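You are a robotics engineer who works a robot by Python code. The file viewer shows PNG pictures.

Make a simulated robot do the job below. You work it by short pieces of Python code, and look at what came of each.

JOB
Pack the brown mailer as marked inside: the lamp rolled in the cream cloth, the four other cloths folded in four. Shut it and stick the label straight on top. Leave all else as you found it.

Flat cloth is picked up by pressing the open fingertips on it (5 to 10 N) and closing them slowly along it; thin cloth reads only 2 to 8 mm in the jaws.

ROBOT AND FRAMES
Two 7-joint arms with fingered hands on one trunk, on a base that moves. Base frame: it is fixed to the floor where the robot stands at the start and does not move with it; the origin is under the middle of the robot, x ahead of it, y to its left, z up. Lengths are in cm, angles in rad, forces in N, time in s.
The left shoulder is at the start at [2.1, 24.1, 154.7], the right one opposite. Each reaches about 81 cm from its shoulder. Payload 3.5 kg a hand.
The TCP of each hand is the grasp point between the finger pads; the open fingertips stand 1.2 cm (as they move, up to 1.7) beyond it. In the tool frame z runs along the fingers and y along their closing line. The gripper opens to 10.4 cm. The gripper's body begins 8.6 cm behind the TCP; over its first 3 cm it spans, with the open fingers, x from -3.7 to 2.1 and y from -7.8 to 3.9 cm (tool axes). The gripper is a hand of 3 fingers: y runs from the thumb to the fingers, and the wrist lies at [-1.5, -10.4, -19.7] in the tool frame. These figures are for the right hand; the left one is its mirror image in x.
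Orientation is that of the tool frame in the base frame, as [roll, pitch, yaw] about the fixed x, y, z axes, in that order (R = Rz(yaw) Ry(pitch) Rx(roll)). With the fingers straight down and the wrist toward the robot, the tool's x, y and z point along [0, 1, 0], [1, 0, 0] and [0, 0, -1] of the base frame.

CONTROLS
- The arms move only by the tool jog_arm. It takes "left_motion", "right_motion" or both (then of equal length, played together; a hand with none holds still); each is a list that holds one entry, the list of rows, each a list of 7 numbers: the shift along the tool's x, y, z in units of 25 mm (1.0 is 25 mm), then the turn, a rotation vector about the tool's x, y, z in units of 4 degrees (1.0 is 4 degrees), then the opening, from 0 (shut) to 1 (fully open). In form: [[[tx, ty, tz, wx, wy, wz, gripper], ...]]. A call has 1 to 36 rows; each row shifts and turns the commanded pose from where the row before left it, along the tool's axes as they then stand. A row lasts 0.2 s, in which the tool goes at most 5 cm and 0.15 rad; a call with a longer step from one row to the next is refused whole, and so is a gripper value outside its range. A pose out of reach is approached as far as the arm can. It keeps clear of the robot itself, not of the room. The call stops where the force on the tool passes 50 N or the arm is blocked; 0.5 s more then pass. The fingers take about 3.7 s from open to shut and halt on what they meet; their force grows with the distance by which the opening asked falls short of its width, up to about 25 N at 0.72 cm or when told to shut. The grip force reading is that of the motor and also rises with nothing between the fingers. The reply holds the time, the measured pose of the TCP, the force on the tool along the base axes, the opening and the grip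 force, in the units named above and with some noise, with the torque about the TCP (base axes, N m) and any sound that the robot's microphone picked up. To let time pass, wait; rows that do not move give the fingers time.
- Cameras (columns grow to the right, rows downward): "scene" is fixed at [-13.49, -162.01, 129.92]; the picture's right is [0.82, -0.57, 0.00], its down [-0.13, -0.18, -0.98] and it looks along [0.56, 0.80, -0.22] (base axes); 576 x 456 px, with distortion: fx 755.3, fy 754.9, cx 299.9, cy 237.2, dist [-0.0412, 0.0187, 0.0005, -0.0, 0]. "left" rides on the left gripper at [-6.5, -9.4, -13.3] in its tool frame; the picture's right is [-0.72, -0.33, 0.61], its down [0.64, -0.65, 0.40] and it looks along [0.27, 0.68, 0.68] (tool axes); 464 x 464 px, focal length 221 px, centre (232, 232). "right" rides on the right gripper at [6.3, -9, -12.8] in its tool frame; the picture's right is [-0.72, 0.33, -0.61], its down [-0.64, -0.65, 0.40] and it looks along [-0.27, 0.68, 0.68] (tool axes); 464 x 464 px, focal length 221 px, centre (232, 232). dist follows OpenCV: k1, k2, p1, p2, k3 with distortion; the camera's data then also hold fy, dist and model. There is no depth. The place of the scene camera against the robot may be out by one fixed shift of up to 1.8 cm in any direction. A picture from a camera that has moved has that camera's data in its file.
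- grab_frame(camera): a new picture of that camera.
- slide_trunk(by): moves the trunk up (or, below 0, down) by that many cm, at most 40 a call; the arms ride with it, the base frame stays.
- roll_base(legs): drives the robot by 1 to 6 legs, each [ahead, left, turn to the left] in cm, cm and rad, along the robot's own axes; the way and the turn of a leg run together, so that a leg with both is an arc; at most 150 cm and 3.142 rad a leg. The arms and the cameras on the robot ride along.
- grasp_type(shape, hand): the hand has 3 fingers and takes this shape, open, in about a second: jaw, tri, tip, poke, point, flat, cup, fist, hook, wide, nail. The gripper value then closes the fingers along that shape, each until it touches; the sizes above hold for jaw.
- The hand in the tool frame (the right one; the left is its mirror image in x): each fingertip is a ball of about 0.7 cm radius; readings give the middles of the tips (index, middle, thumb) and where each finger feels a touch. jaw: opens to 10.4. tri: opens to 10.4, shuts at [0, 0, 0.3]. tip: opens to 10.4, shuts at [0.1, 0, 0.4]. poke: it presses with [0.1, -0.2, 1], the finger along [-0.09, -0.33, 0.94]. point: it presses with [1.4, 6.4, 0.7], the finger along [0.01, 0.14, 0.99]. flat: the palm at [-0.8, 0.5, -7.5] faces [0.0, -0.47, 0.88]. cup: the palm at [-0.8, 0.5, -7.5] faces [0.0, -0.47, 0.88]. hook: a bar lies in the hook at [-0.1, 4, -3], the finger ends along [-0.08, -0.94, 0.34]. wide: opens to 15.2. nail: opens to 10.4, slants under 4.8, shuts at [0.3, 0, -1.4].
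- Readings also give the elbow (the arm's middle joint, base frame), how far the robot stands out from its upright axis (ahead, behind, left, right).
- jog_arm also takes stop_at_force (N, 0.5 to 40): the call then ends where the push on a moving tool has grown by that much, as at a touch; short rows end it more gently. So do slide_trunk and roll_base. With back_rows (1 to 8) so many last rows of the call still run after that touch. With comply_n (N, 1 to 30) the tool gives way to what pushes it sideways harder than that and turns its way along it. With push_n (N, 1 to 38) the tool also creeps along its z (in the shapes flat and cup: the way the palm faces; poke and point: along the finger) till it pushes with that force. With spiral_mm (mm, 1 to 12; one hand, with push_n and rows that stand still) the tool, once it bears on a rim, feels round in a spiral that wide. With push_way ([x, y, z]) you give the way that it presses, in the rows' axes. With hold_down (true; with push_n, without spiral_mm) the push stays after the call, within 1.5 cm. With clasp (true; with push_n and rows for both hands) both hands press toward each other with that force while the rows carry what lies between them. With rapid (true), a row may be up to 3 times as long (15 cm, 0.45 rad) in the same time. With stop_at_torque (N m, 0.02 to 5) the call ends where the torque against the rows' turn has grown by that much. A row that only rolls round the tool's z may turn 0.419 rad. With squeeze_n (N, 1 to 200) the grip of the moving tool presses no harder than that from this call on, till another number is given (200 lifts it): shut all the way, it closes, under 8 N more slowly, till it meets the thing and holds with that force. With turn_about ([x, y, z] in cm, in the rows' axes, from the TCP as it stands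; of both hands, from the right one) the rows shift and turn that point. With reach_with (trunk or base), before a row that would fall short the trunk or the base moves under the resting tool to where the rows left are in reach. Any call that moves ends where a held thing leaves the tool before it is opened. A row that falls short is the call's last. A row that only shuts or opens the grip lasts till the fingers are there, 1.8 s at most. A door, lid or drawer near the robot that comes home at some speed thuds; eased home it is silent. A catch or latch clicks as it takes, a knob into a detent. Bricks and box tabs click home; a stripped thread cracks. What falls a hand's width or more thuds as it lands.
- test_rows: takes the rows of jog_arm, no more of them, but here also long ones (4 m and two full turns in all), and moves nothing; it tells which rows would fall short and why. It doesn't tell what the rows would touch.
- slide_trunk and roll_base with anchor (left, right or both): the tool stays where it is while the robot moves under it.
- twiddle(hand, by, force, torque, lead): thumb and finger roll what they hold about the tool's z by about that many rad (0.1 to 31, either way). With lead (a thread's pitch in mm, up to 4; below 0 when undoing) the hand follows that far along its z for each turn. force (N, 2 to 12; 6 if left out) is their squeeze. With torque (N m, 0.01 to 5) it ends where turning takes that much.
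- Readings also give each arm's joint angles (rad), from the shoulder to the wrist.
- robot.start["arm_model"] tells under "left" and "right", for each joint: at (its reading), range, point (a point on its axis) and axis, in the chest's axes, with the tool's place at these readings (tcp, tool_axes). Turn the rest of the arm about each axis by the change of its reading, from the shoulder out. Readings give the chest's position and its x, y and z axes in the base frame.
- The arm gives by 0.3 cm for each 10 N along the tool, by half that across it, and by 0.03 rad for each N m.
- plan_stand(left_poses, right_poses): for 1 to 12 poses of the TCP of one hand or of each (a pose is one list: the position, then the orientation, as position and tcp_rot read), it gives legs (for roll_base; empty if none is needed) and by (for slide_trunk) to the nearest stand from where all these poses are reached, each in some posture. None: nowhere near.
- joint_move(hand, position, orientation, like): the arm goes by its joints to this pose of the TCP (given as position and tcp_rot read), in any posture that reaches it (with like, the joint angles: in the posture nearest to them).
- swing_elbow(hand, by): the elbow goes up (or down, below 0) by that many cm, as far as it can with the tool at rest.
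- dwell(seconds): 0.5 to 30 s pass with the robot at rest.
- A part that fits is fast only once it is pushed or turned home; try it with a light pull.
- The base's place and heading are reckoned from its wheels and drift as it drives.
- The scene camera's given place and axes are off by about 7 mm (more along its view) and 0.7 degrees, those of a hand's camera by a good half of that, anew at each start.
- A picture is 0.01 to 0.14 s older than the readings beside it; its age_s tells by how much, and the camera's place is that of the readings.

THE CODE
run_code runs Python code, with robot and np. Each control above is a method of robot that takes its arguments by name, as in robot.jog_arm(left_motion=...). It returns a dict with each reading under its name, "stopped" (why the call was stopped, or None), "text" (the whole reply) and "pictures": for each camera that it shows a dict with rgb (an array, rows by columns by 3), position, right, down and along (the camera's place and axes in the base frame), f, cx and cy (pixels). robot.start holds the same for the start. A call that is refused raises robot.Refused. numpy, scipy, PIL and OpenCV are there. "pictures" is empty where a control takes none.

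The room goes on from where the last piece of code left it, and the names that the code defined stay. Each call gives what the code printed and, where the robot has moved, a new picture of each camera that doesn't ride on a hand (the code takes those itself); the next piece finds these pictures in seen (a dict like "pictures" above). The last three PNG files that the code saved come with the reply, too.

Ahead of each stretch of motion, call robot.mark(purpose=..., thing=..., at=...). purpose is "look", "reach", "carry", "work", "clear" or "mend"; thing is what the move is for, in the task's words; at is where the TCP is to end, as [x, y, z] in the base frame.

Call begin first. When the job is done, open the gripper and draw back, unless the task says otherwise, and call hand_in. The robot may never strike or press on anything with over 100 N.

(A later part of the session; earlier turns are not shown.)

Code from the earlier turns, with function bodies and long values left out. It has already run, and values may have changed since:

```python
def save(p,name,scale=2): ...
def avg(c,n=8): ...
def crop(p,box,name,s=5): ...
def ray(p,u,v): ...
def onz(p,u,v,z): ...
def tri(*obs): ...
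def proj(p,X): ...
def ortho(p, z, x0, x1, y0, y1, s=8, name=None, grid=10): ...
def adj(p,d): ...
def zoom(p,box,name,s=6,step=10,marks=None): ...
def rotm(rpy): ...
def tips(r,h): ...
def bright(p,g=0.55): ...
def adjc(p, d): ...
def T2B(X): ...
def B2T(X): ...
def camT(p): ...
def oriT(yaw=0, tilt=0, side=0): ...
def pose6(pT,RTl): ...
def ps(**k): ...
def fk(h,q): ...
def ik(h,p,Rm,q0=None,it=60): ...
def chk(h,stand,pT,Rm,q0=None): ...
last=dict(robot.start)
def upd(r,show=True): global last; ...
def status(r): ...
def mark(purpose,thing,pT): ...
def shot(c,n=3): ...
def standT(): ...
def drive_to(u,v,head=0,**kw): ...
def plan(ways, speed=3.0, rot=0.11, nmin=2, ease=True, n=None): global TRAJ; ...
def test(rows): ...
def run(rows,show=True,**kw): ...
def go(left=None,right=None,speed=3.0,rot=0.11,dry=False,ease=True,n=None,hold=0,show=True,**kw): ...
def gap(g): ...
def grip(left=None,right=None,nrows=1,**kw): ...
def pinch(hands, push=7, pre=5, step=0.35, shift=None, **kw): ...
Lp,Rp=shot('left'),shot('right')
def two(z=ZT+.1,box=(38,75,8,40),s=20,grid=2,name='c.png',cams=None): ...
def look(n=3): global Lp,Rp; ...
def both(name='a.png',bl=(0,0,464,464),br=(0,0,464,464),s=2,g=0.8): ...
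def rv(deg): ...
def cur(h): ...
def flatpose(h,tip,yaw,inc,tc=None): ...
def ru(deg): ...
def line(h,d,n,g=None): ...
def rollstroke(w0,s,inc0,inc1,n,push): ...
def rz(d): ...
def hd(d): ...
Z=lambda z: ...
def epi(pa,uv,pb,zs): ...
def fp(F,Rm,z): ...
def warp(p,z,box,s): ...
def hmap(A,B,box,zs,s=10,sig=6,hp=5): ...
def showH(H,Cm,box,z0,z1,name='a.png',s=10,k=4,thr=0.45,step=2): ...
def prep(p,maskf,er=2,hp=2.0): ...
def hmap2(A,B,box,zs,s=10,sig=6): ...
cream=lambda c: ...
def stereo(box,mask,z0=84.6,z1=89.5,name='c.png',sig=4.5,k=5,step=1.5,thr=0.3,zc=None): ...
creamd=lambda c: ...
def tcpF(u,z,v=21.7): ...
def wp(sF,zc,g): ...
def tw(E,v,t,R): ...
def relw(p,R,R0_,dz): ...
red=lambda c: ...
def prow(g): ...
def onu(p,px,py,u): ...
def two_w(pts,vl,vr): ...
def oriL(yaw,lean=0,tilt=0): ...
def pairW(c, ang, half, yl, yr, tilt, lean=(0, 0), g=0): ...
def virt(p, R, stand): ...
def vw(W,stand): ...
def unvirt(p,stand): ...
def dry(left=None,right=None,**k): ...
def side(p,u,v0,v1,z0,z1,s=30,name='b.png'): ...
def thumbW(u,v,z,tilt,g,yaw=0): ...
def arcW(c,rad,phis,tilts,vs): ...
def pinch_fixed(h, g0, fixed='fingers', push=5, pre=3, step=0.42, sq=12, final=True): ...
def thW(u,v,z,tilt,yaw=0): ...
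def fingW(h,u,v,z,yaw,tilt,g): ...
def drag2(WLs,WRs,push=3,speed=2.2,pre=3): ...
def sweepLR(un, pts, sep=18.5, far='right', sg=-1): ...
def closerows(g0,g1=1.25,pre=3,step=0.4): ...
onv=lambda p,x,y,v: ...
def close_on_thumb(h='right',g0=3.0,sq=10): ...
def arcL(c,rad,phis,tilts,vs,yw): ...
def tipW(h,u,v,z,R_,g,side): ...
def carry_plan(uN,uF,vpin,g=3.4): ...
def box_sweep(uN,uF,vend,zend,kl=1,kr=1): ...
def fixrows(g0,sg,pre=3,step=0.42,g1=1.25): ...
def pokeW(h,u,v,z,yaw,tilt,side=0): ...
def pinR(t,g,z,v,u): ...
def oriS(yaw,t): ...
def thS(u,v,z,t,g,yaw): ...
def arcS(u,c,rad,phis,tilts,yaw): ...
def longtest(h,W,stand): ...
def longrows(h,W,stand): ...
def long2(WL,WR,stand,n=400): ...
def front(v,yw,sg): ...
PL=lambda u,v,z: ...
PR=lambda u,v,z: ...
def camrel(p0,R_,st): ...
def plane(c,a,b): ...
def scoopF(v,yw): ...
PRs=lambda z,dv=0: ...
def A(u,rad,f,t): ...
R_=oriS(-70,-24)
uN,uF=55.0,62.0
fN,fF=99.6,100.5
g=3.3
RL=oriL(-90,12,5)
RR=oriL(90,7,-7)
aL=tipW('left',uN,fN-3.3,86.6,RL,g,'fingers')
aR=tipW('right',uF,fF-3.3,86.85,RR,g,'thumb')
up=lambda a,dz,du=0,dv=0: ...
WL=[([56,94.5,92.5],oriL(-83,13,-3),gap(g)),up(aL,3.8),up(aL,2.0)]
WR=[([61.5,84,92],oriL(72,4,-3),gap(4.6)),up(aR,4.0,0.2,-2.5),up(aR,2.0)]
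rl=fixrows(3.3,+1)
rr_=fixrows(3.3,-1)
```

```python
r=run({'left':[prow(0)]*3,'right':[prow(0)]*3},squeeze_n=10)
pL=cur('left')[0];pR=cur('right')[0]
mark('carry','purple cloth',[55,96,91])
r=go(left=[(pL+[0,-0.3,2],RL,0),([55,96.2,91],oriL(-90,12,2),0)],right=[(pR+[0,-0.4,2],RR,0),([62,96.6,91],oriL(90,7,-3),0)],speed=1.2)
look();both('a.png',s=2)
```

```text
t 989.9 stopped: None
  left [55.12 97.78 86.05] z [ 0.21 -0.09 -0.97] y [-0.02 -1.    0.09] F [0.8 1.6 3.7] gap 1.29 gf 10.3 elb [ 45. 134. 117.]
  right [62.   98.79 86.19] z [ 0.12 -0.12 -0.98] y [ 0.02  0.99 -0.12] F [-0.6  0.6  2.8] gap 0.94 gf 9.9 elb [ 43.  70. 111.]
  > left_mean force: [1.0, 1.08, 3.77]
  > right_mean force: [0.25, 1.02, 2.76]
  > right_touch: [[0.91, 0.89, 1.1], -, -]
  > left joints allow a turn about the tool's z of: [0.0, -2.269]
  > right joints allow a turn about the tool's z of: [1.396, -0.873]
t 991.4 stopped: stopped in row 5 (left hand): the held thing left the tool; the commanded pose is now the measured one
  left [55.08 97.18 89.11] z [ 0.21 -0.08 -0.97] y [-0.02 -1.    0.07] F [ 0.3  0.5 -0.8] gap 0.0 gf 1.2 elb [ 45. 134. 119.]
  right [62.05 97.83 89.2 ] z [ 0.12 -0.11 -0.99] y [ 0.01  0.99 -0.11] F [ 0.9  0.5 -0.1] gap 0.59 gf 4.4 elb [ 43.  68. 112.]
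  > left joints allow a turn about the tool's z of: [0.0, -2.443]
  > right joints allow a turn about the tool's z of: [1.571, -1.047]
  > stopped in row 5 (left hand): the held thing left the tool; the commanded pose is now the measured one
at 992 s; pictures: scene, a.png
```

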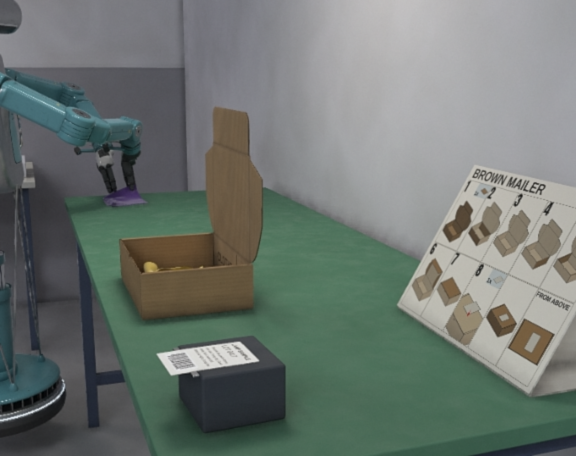

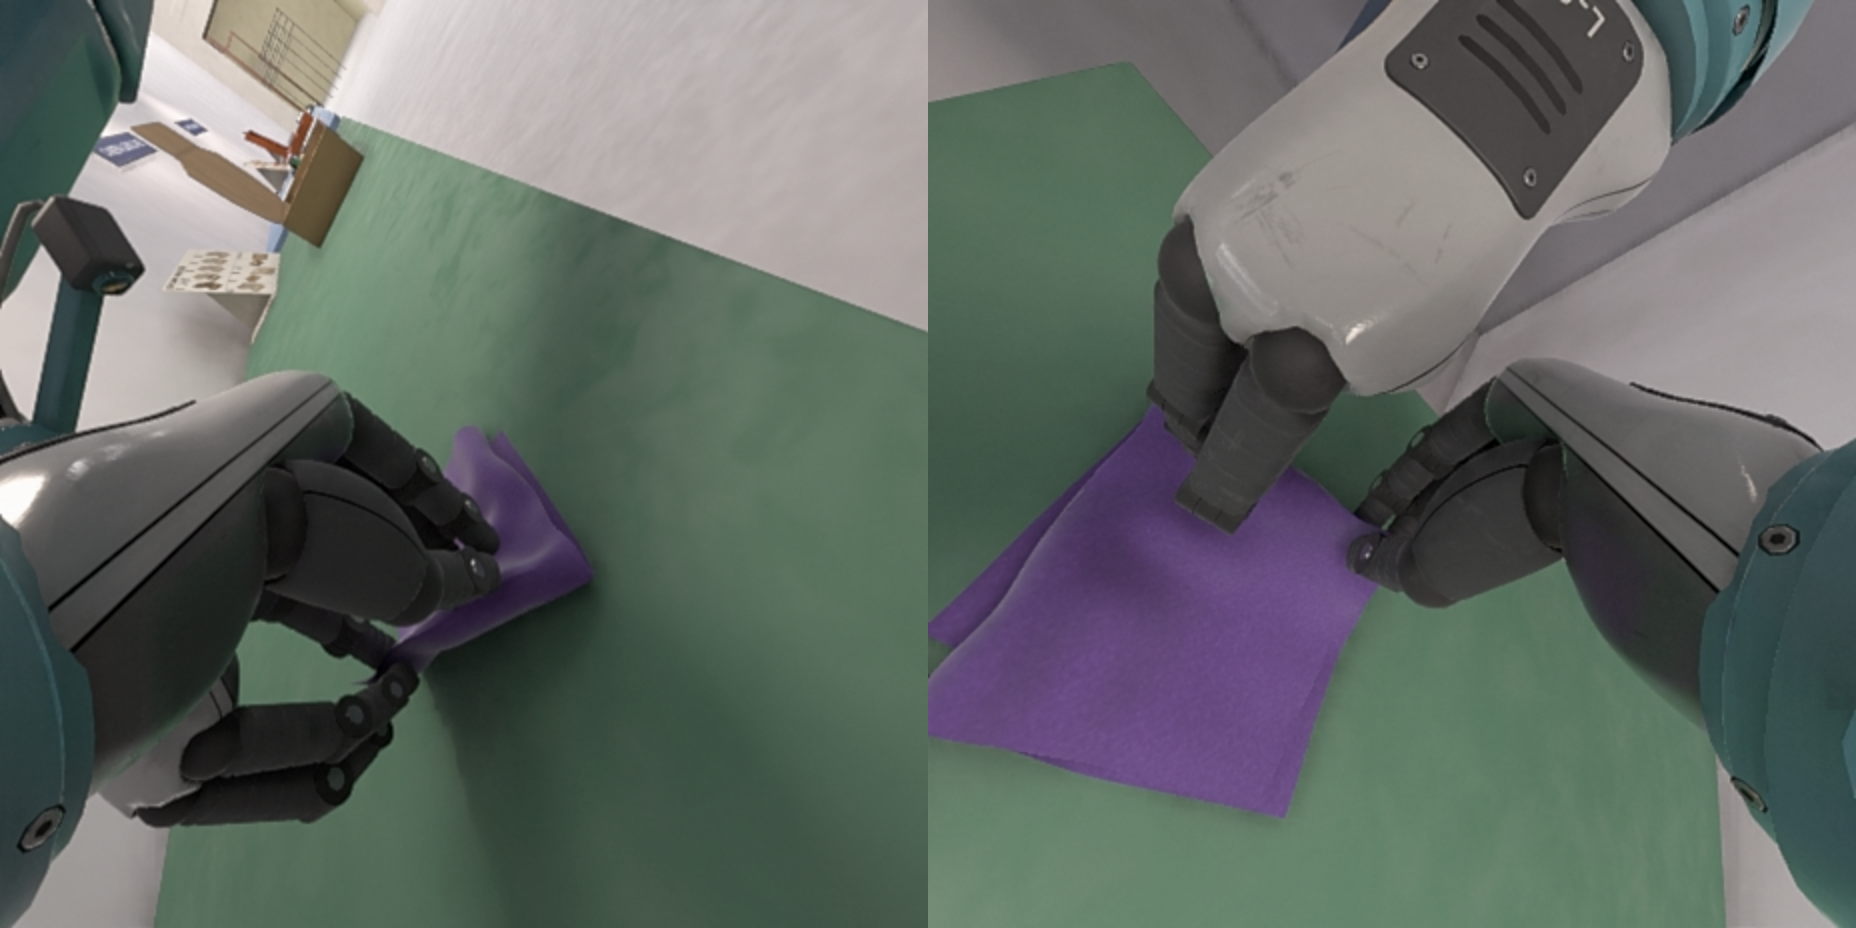

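```python
zoom(bright(Lp,0.7),(150,190,320,370),'a.png',s=6)
zoom(bright(Rp,0.7),(80,180,260,330),'b.png',s=6)
print(Lp['position'],Rp['position'])
print([B2T(t).round(2) for t in tips(last,'left')]);print([B2T(t).round(2) for t in tips(last,'right')])
print(onz(Lp,296,289,85.3),onz(Lp,251,216,85.2))
```

```text
[ 45.717 107.435 100.098] [ 54.191  89.72  102.997]
[array([54.43, 96.39, 88.62]), array([56.19, 96.4 , 88.98]), array([55.1 , 97.95, 88.78])]
[array([61.48, 98.59, 88.77]), array([63.13, 98.7 , 88.88]), array([62.16, 97.2 , 89.07])]
[52.754 99.042 85.3  ] [52.823 88.892 85.2  ]
at 992 s; pictures: a.png, b.png
```

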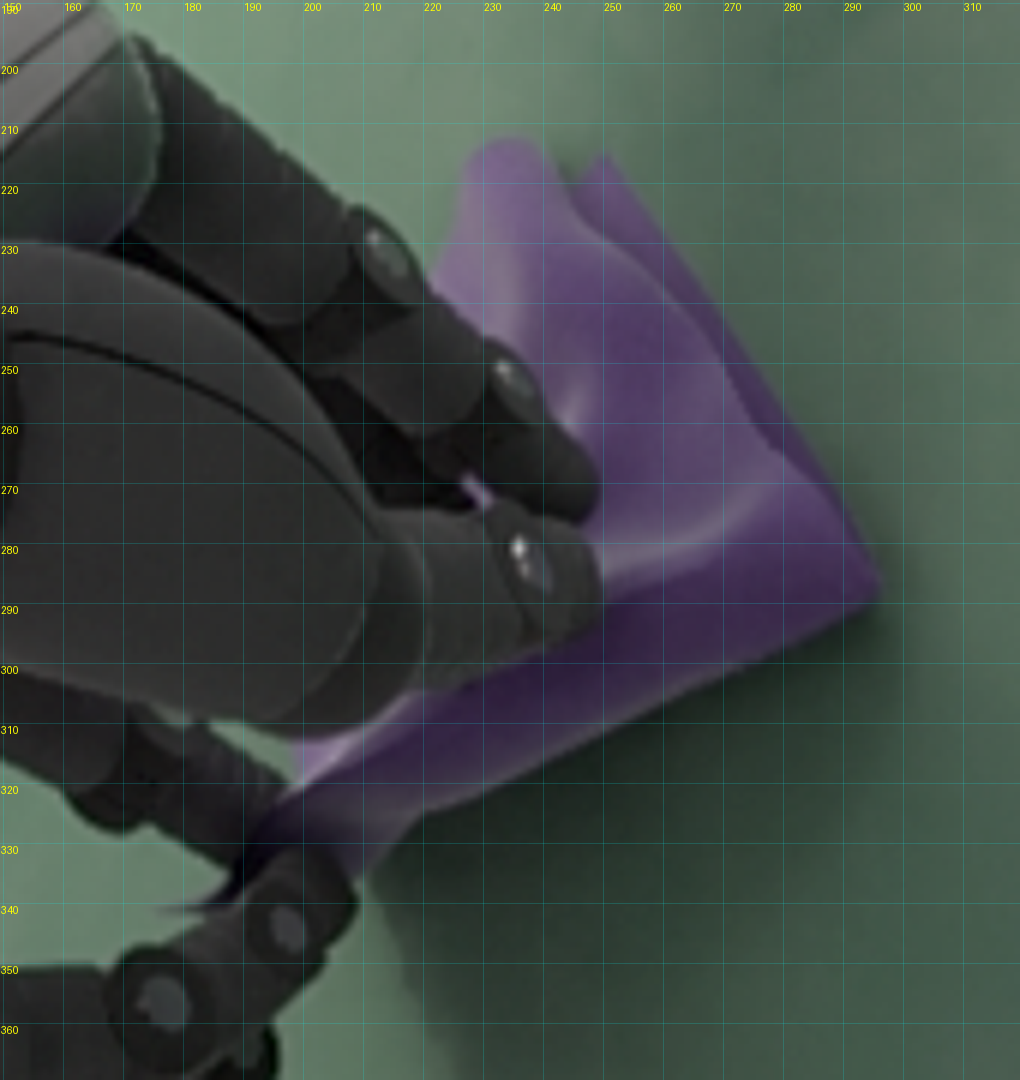

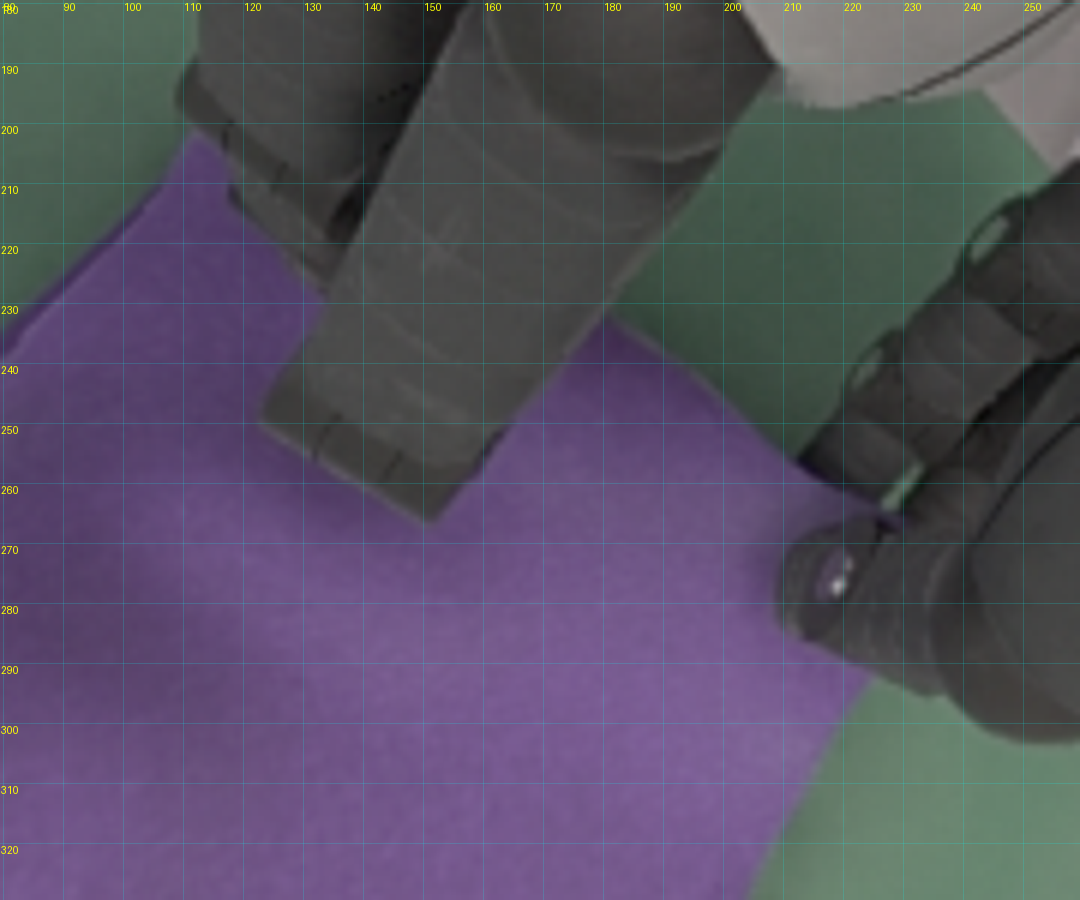

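```python
mark('mend','purple cloth',[55.3,98,90.8])
r=go(left=[([55.25,97.8,90.3],oriL(-90,12,10),gap(1.8)),([55.3,98.0,90.9],oriL(-90,12,16),gap(3.4))],right=[([62.05,97.6,90.3],RR,0),([62.05,97.3,91.4],RR,0)],speed=0.8,hold=1)
look();both('a.png',s=2)
print([B2T(t).round(2) for t in tips(last,'left')]);print([B2T(t).round(2) for t in tips(last,'right')])
```

```text
t 993.8 stopped: None
  left [55.27 98.03 90.87] z [ 0.2  -0.27 -0.94] y [-0.06 -0.96  0.27] F [-0.1 -0.3 -0.3] gap 3.17 gf 0.1 elb [ 43. 137. 118.]
  right [62.02 97.26 91.4 ] z [ 0.12 -0.12 -0.99] y [ 0.01  0.99 -0.12] F [ 0.8  0.  -0.5] gap 0.33 gf 4.1 elb [ 43.  67. 113.]
  > left joints allow a turn about the tool's z of: [1.92, 0.0]
  > right joints allow a turn about the tool's z of: [1.571, -1.047]
[array([54.61, 95.61, 90.92]), array([56.31, 95.67, 91.4 ]), array([ 55.45, 100.44,  89.94])]
[array([61.46, 97.99, 90.78]), array([63.15, 98.02, 91.23]), array([62.14, 96.63, 91.28])]
at 994 s; pictures: scene, a.png
```

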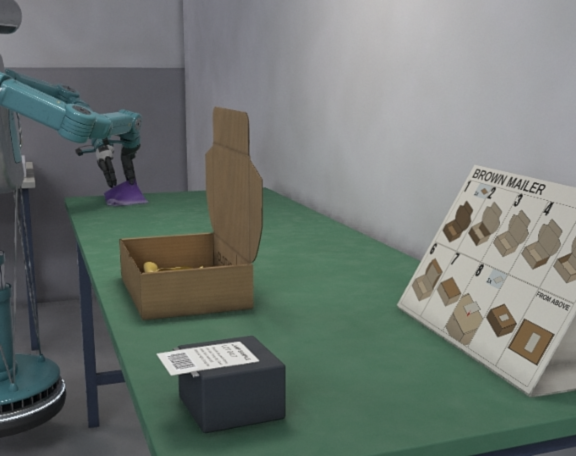

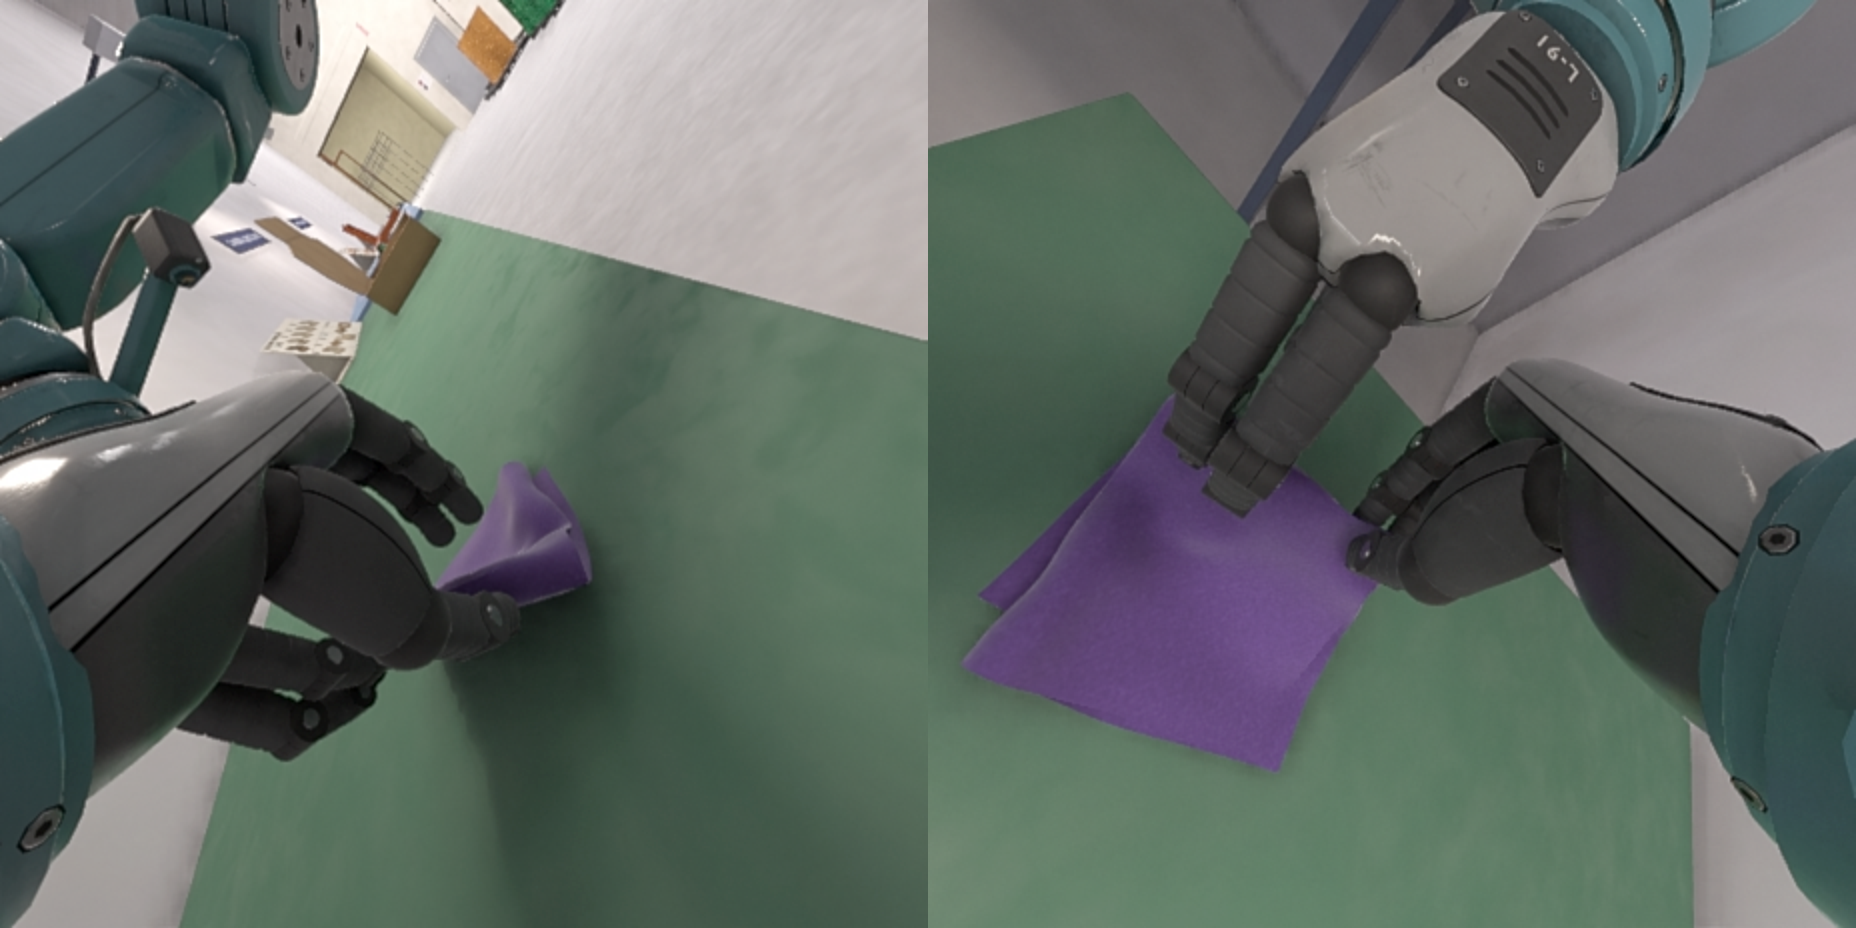

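```python
line=[np.array([53.5,98.5,85.4])*(1-s)+np.array([62,97.3,90.9])*s for s in np.linspace(0,1,6)]
print(onz(Lp,296,290,85.3),onz(Lp,273,235,85.2),onz(Rp,25,298,85.2))
zoom(bright(Lp,0.6),(170,210,320,350),'a.png',s=7,marks=proj(Lp,np.array(line)))
zoom(bright(Rp,0.6),(0,170,260,400),'b.png',s=4,marks=proj(Rp,np.array(line)))
S=seen['scene'];zoom(S,(80,160,160,220),'c.png',s=10)
```

```text
[53.783 97.948 85.3  ] [53.131 89.831 85.2  ] [53.462 89.611 85.2  ]
at 994 s; pictures: a.png, b.png, c.png
```

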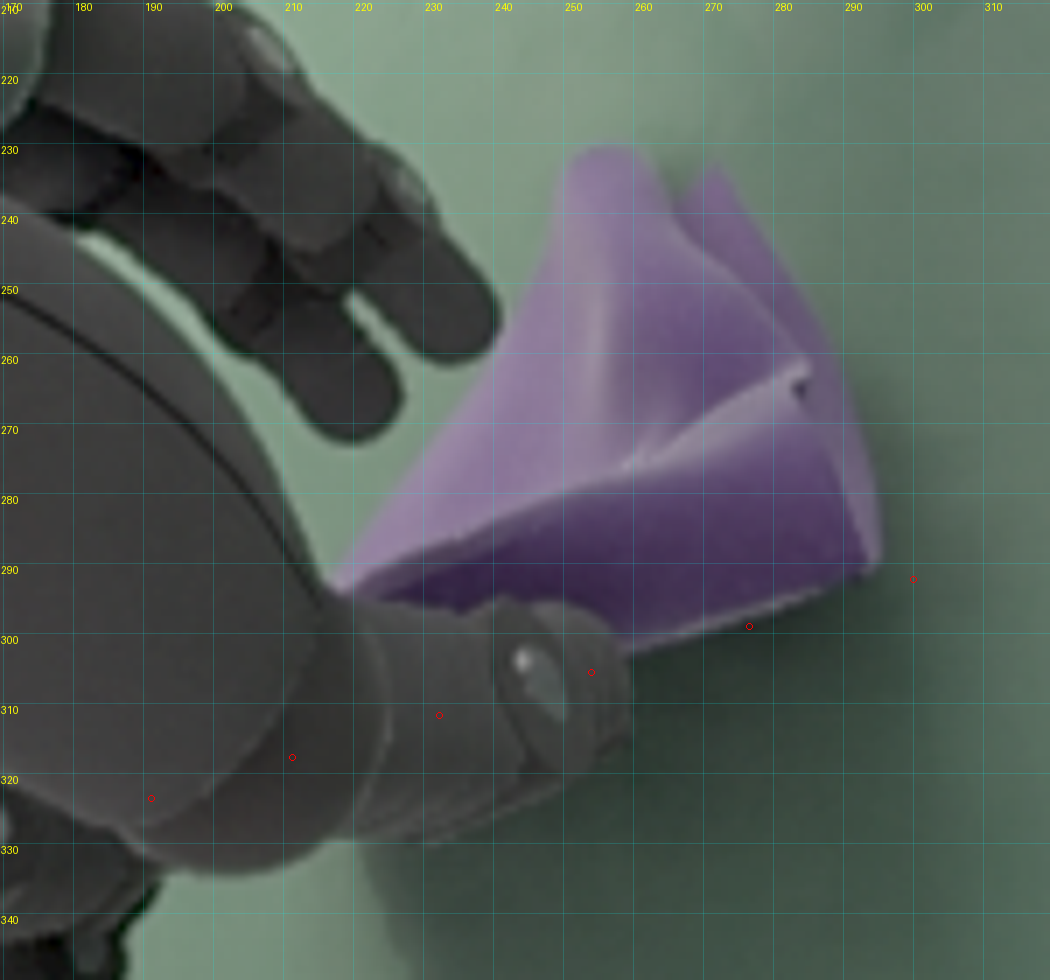

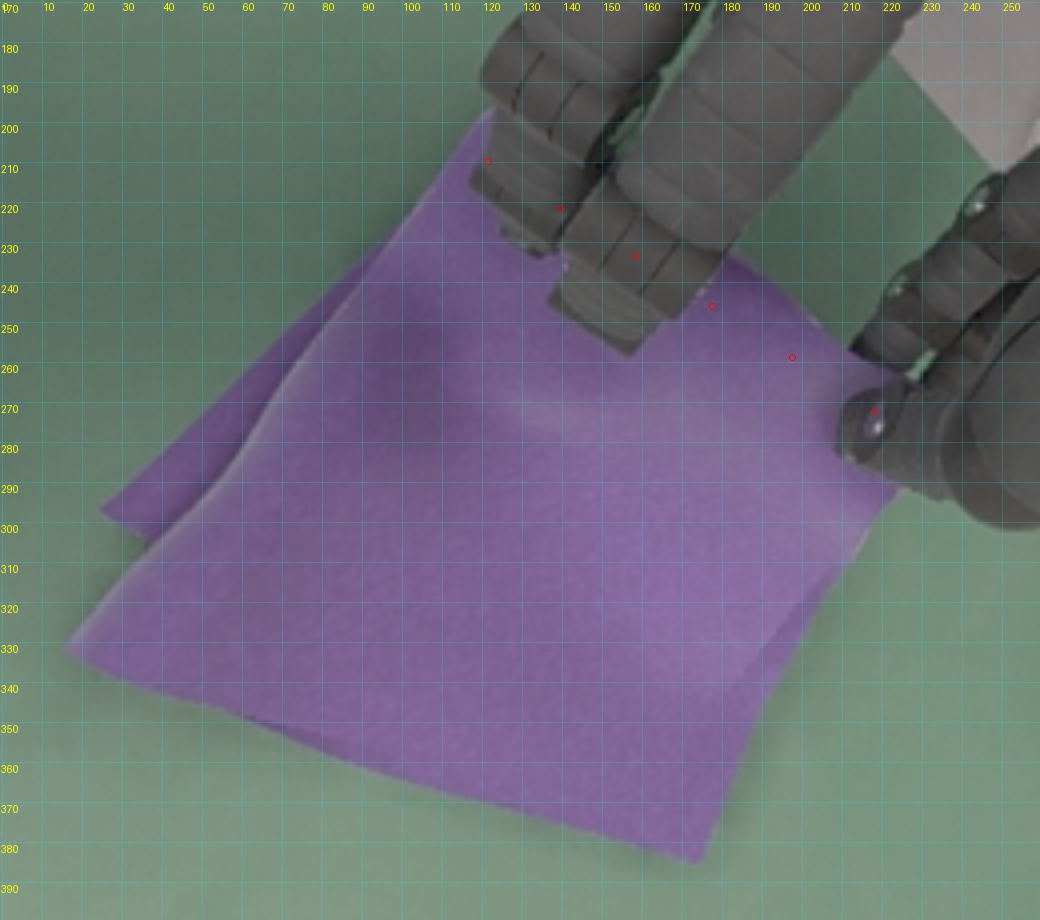

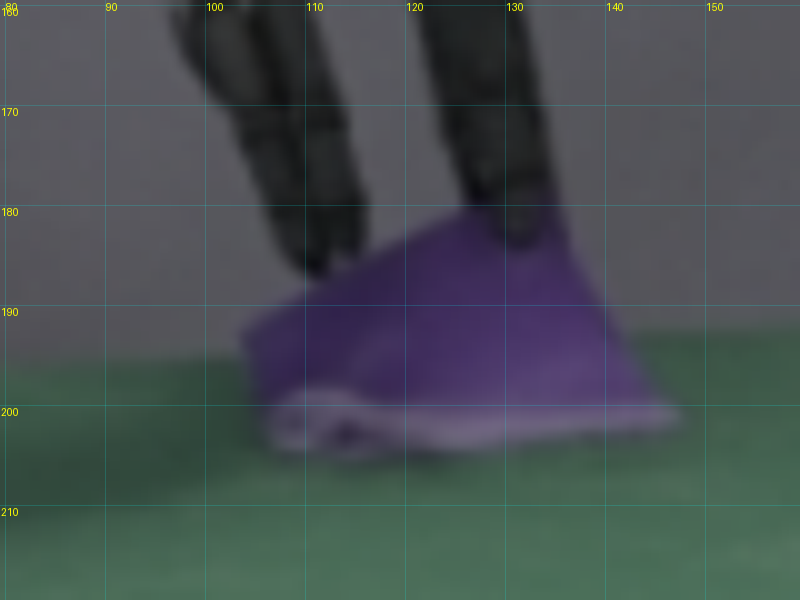

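```python
for z in (86.8,87.3,87.8): print(z,onz(Lp,284,262,z))
for (x,y) in ((260,275),(240,282),(220,292)):
    print([onz(Lp,x,y,z).round(1) for z in (88.2,89,90)])
print(tri((Lp,284,262),(Rp,123,194)))
```

```text
86.8 [52.753 96.131 86.8  ]
87.3 [52.502 96.696 87.3  ]
87.8 [52.251 97.26  87.8  ]
[array([54.7, 96.6, 88.2]), array([54.1, 97.6, 89. ]), array([53.4, 98.8, 90. ])]
[array([57.3, 95.1, 88.2]), array([56.5, 96.2, 89. ]), array([55.5, 97.5, 90. ])]
[array([60.6, 93.5, 88.2]), array([59.6, 94.7, 89. ]), array([58.3, 96.2, 90. ])]
(array([52.41, 98.01, 88.38]), [0.45, 0.45])
at 994 s; pictures: none, as the robot has not moved
```

```python
mark('mend','purple cloth',[55.5,97,87.9])
r=go(left=[([55.4,97.2,89.6],oriL(-90,12,10),gap(3.2)),([55.5,97.0,87.9],oriL(-90,12,7),gap(3.0))],speed=1.0,stop_at_force=6)
look();both('a.png',(150,190,320,360),(60,170,260,370),s=5)
```

```text
t 995.8 stopped: None
  left [55.52 97.01 87.91] z [ 0.2  -0.13 -0.97] y [-0.03 -0.99  0.12] F [ 0.3  0.5 -0.2] gap 2.96 gf 0.1 elb [ 45. 133. 119.]
  right [62.02 97.28 91.38] z [ 0.12 -0.12 -0.99] y [ 0.01  0.99 -0.12] F [ 0.8  0.1 -0.4] gap 0.33 gf 4.6 elb [ 43.  67. 113.]
  > left joints allow a turn about the tool's z of: [0.0, 0.0]
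at 996 s; pictures: scene, a.png
```

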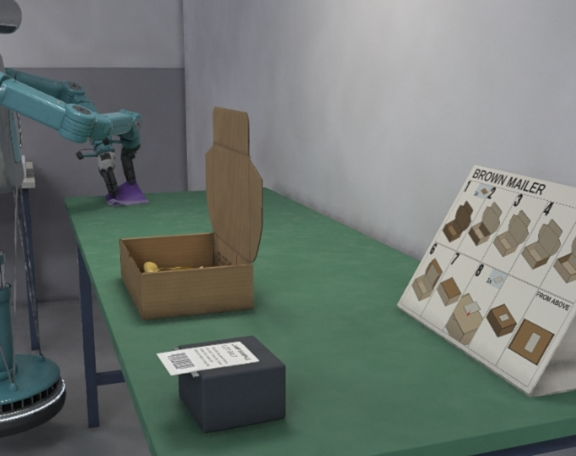

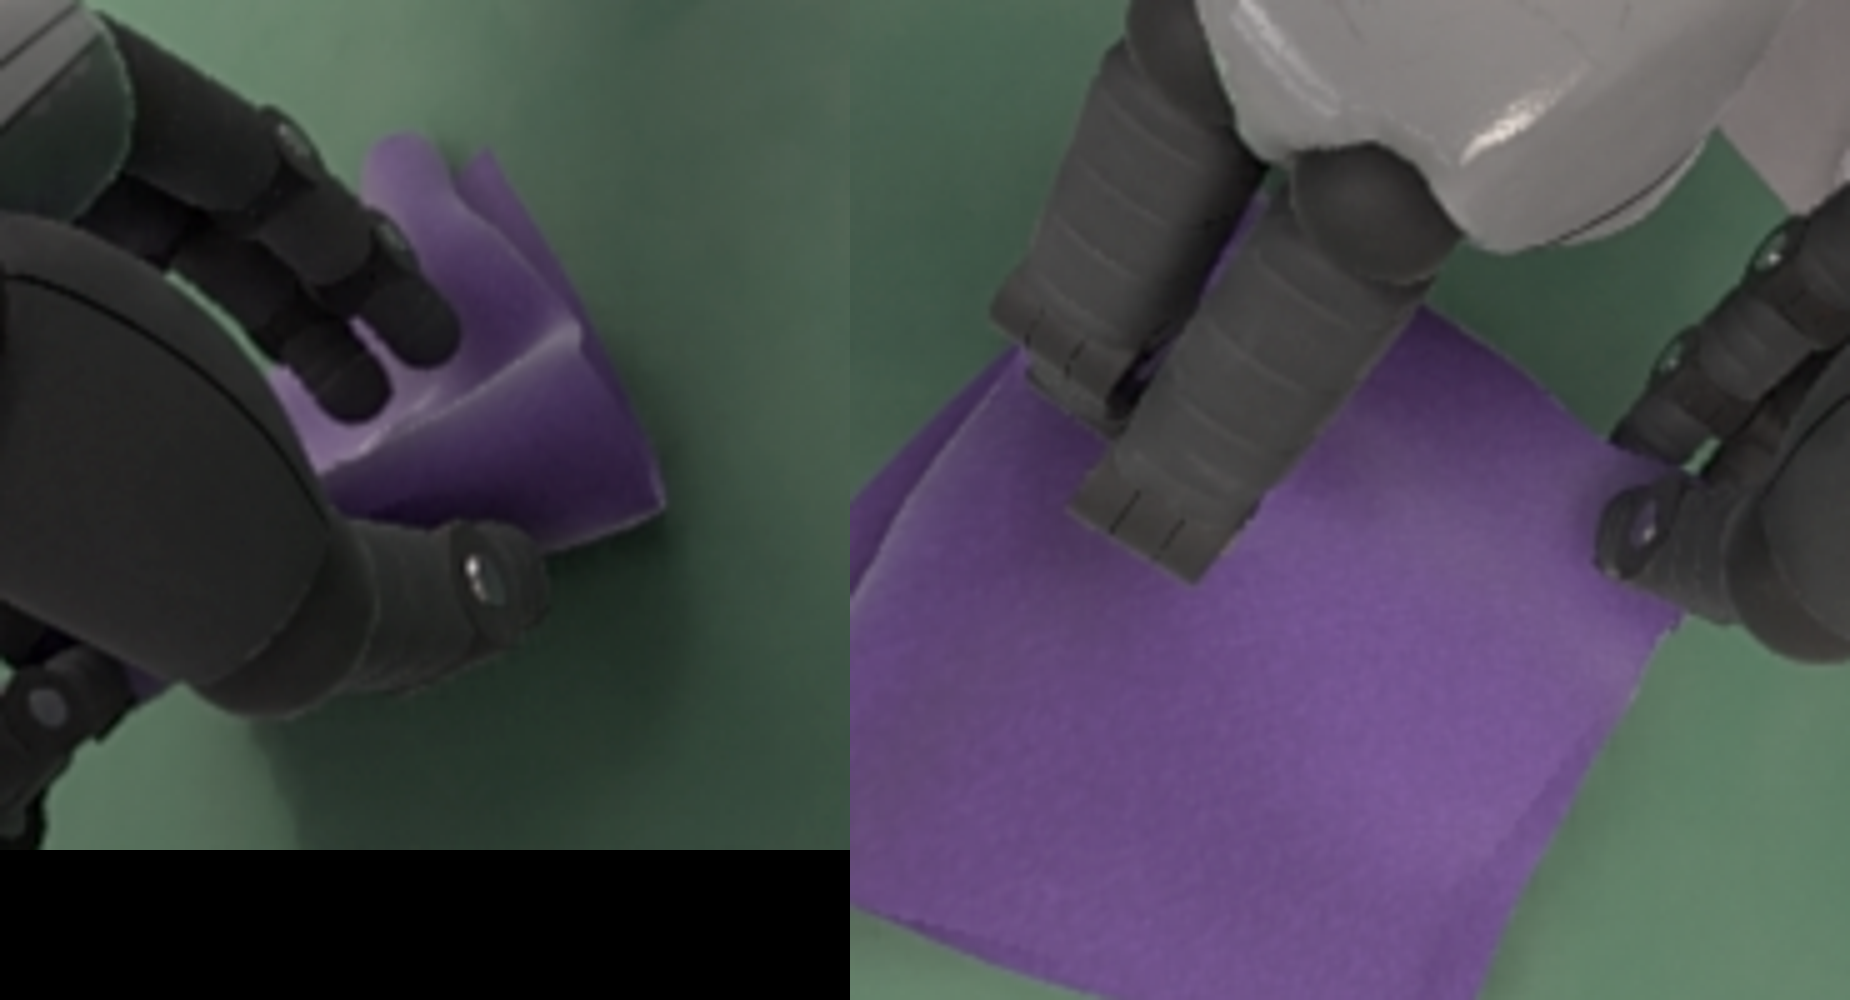

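```python
mark('mend','purple cloth',[55.5,97,87.9])
r=run({'left':[prow(x) for x in (2.5,2.0,1.6,1.25,0.5,0,0)]},squeeze_n=10)
mark('carry','purple cloth',[55,93,98])
WL=[([55.1,96.3,91.6],oriL(-90,12,4),0),([54.9,94.7,95],oriL(-90,12,1),0),([54.9,93,97.9],oriL(-90,12,0),0)]
WR=[([62,96.4,92.8],oriL(90,7,-5),0),([61.9,94.7,95.7],oriL(90,7,-2),0),([61.9,93,98.6],oriL(90,7,0),0)]
r=go(left=WL,right=WR,speed=1.6)
look();both('a.png',s=2)
S=seen['scene']
```

```text
t 998.1 stopped: None
  left [55.53 97.   87.93] z [ 0.2  -0.13 -0.97] y [-0.03 -0.99  0.12] F [0.7 0.2 0. ] gap 1.09 gf 10.0 elb [ 45. 133. 119.]
  right [62.01 97.28 91.38] z [ 0.12 -0.12 -0.99] y [ 0.01  0.99 -0.12] F [ 0.6  0.2 -0.9] gap 0.33 gf 3.9 elb [ 43.  67. 113.]
  > left_mean force: [0.57, 0.09, 0.0]
  > right_mean force: [0.64, 0.08, -0.53]
  > left joints allow a turn about the tool's z of: [0.0, 0.0]
t 1000.8 stopped: None
  left [54.86 92.93 97.9 ] z [ 0.21 -0.   -0.98] y [-0. -1.  0.] F [ 0.7  0.9 -0.2] gap 0.9 gf 10.0 elb [ 47. 130. 125.]
  right [61.91 93.04 98.66] z [ 0.12 -0.   -0.99] y [ 0.  1. -0.] F [ 0.9 -0.5 -0.3] gap 0.33 gf 4.5 elb [ 42.  62. 115.]
  > left joints allow a turn about the tool's z of: [1.396, -2.967]
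  > right joints allow a turn about the tool's z of: [1.396, -2.443]
at 1003 s; pictures: scene, a.png
```

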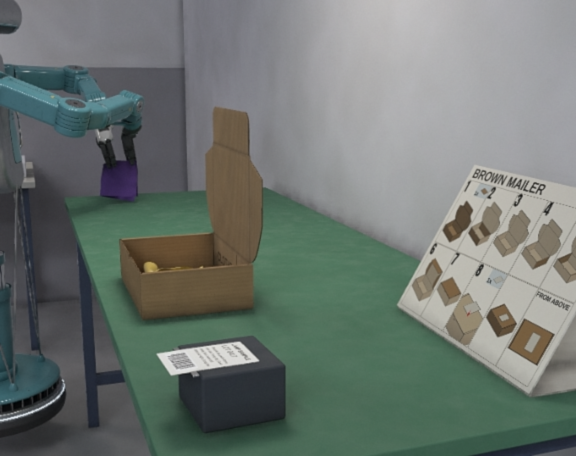

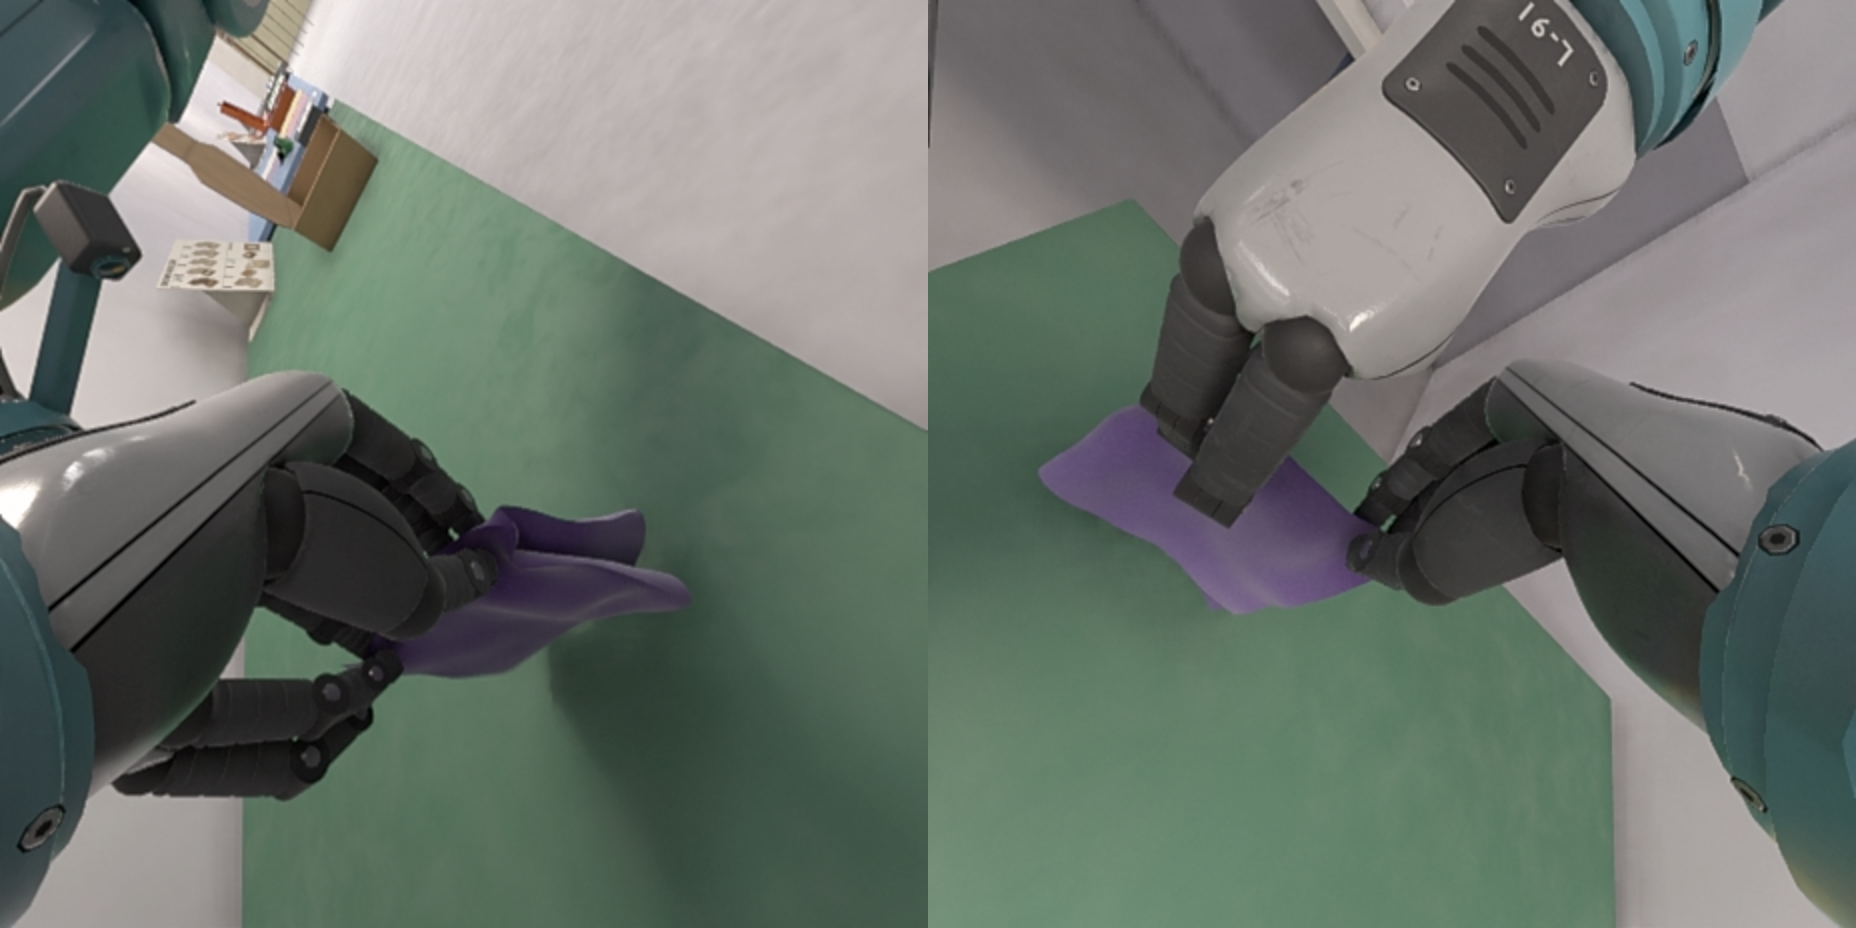

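```python
uN,uF=53.9,60.9
pts=[(-2.4,98.3,4),(-8.4,96.8,9),(-13.1,94.5,13),(-15.6,92.5,15),(-17,91.3,15)]
WL=[([uN,v,z-0.4],oriL(-90,12,0),0) for v,z,t in pts];WR=[([uF,v,z+0.3],oriL(90,7,0.7*t),0) for v,z,t in pts]
print(long2(WL,WR,(11.7,9.5,0)))
mark('carry','purple cloth',[53.9,2.5,97.9])
r=drive_to(11.7,9.5,0)
look();both('a.png',s=2)
two(93.2,(42,72,-38,8),s=16,grid=2)
```

```text
OK
t 1008.9 stopped: None
  left [54.18  1.25 97.91] z [ 0.21 -0.   -0.98] y [-0. -1.  0.] F [ 0.9 -0.1 -0.2] gap 0.77 gf 9.6 elb [ 46.  38. 125.]
  right [61.15  1.4  98.65] z [ 0.12 -0.   -0.99] y [ 0.  1. -0.] F [ 0.  -1.1 -0.9] gap 0.33 gf 4.4 elb [ 41. -30. 115.]
stand (array([11.837,  7.904]), np.float64(-0.0004357618448815881)) [16.27, 3.85, 126.45]
at 1009 s; pictures: scene, a.png, c.png
```

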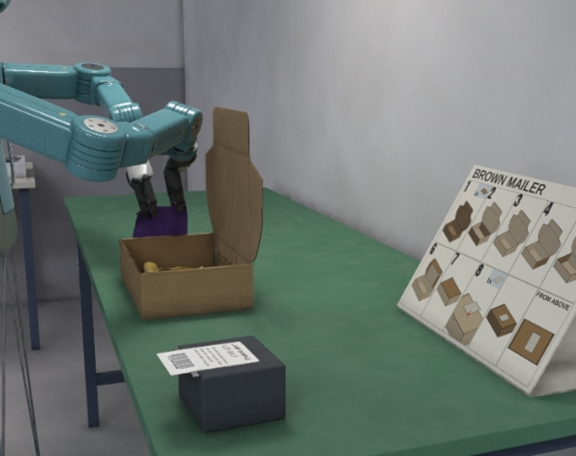

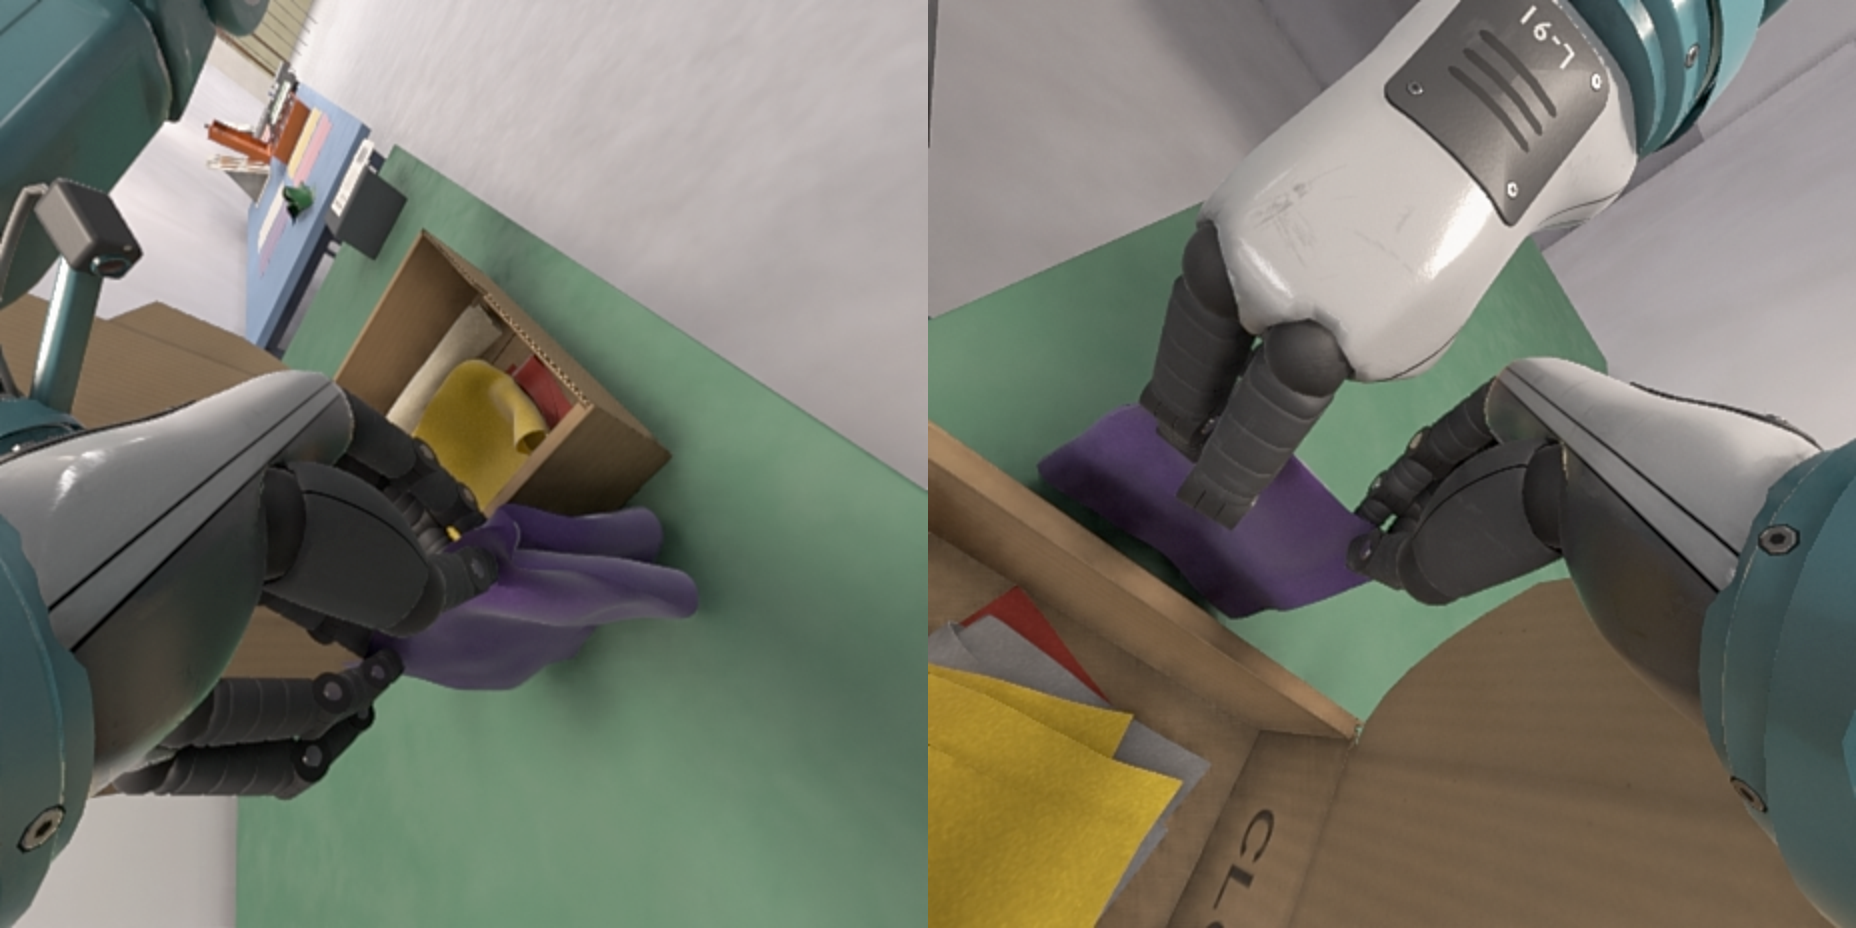

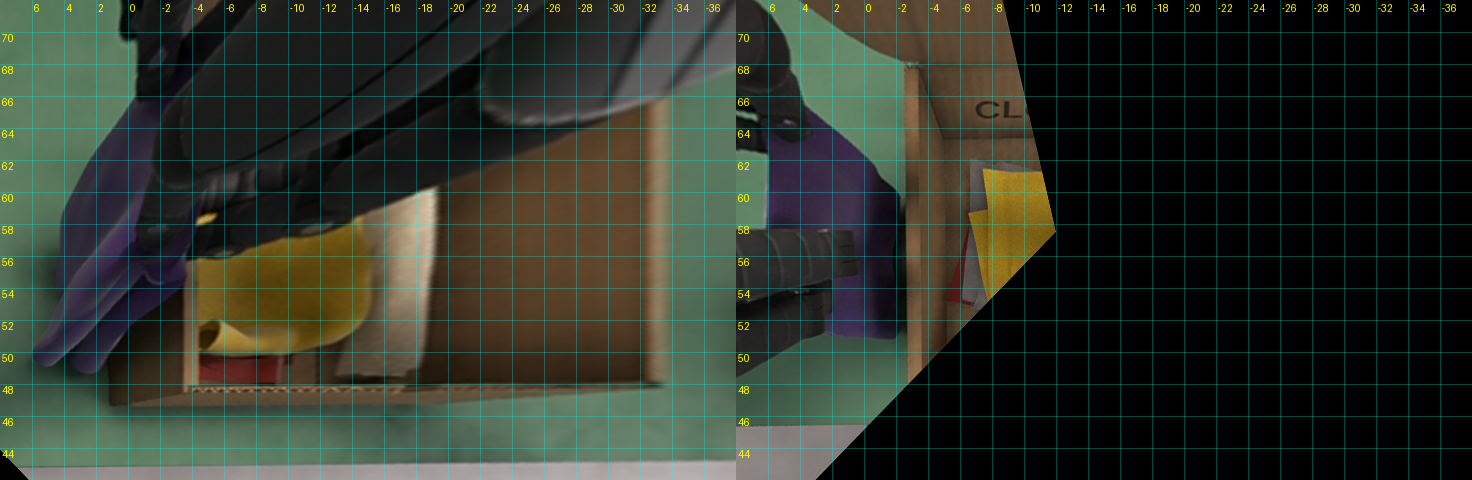

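```python
uN,uF=54.1,61.0
pts=[(-2.8,98.3,4),(-8.8,96.8,9),(-13.5,94.5,13),(-16.0,92.8,15),(-17.5,91.7,15)]
WL=[([uN,v-0.2,z-0.3],oriL(-90,12,0),0) for v,z,t in pts];WR=[([uF,v,z+0.1],oriL(90,7,0.7*t),0) for v,z,t in pts]
print(dry(WL,WR,speed=1.7))
mark('carry','purple cloth',WL[-1][0])
r=go(left=WL,right=WR,speed=1.7)
look();both('a.png',s=2)
two(91,(42,72,-38,8),s=16,grid=2)
```

```text
OK
t 1012.9 stopped: None
  left [ 54.06 -17.73  91.39] z [ 0.21 -0.   -0.98] y [ 0. -1.  0.] F [ 0.6  0.6 -0.1] gap 0.77 gf 9.9 elb [ 42.  19. 116.]
  right [ 61.03 -17.57  91.77] z [ 0.12  0.18 -0.98] y [-0.02  0.98  0.18] F [ 0.  -0.4 -0.1] gap 0.33 gf 4.3 elb [ 33. -38. 113.]
  > left joints allow a turn about the tool's z of: [0.0, -0.873]
  > right joints allow a turn about the tool's z of: [0.873, -1.92]
at 1013 s; pictures: scene, a.png, c.png
```

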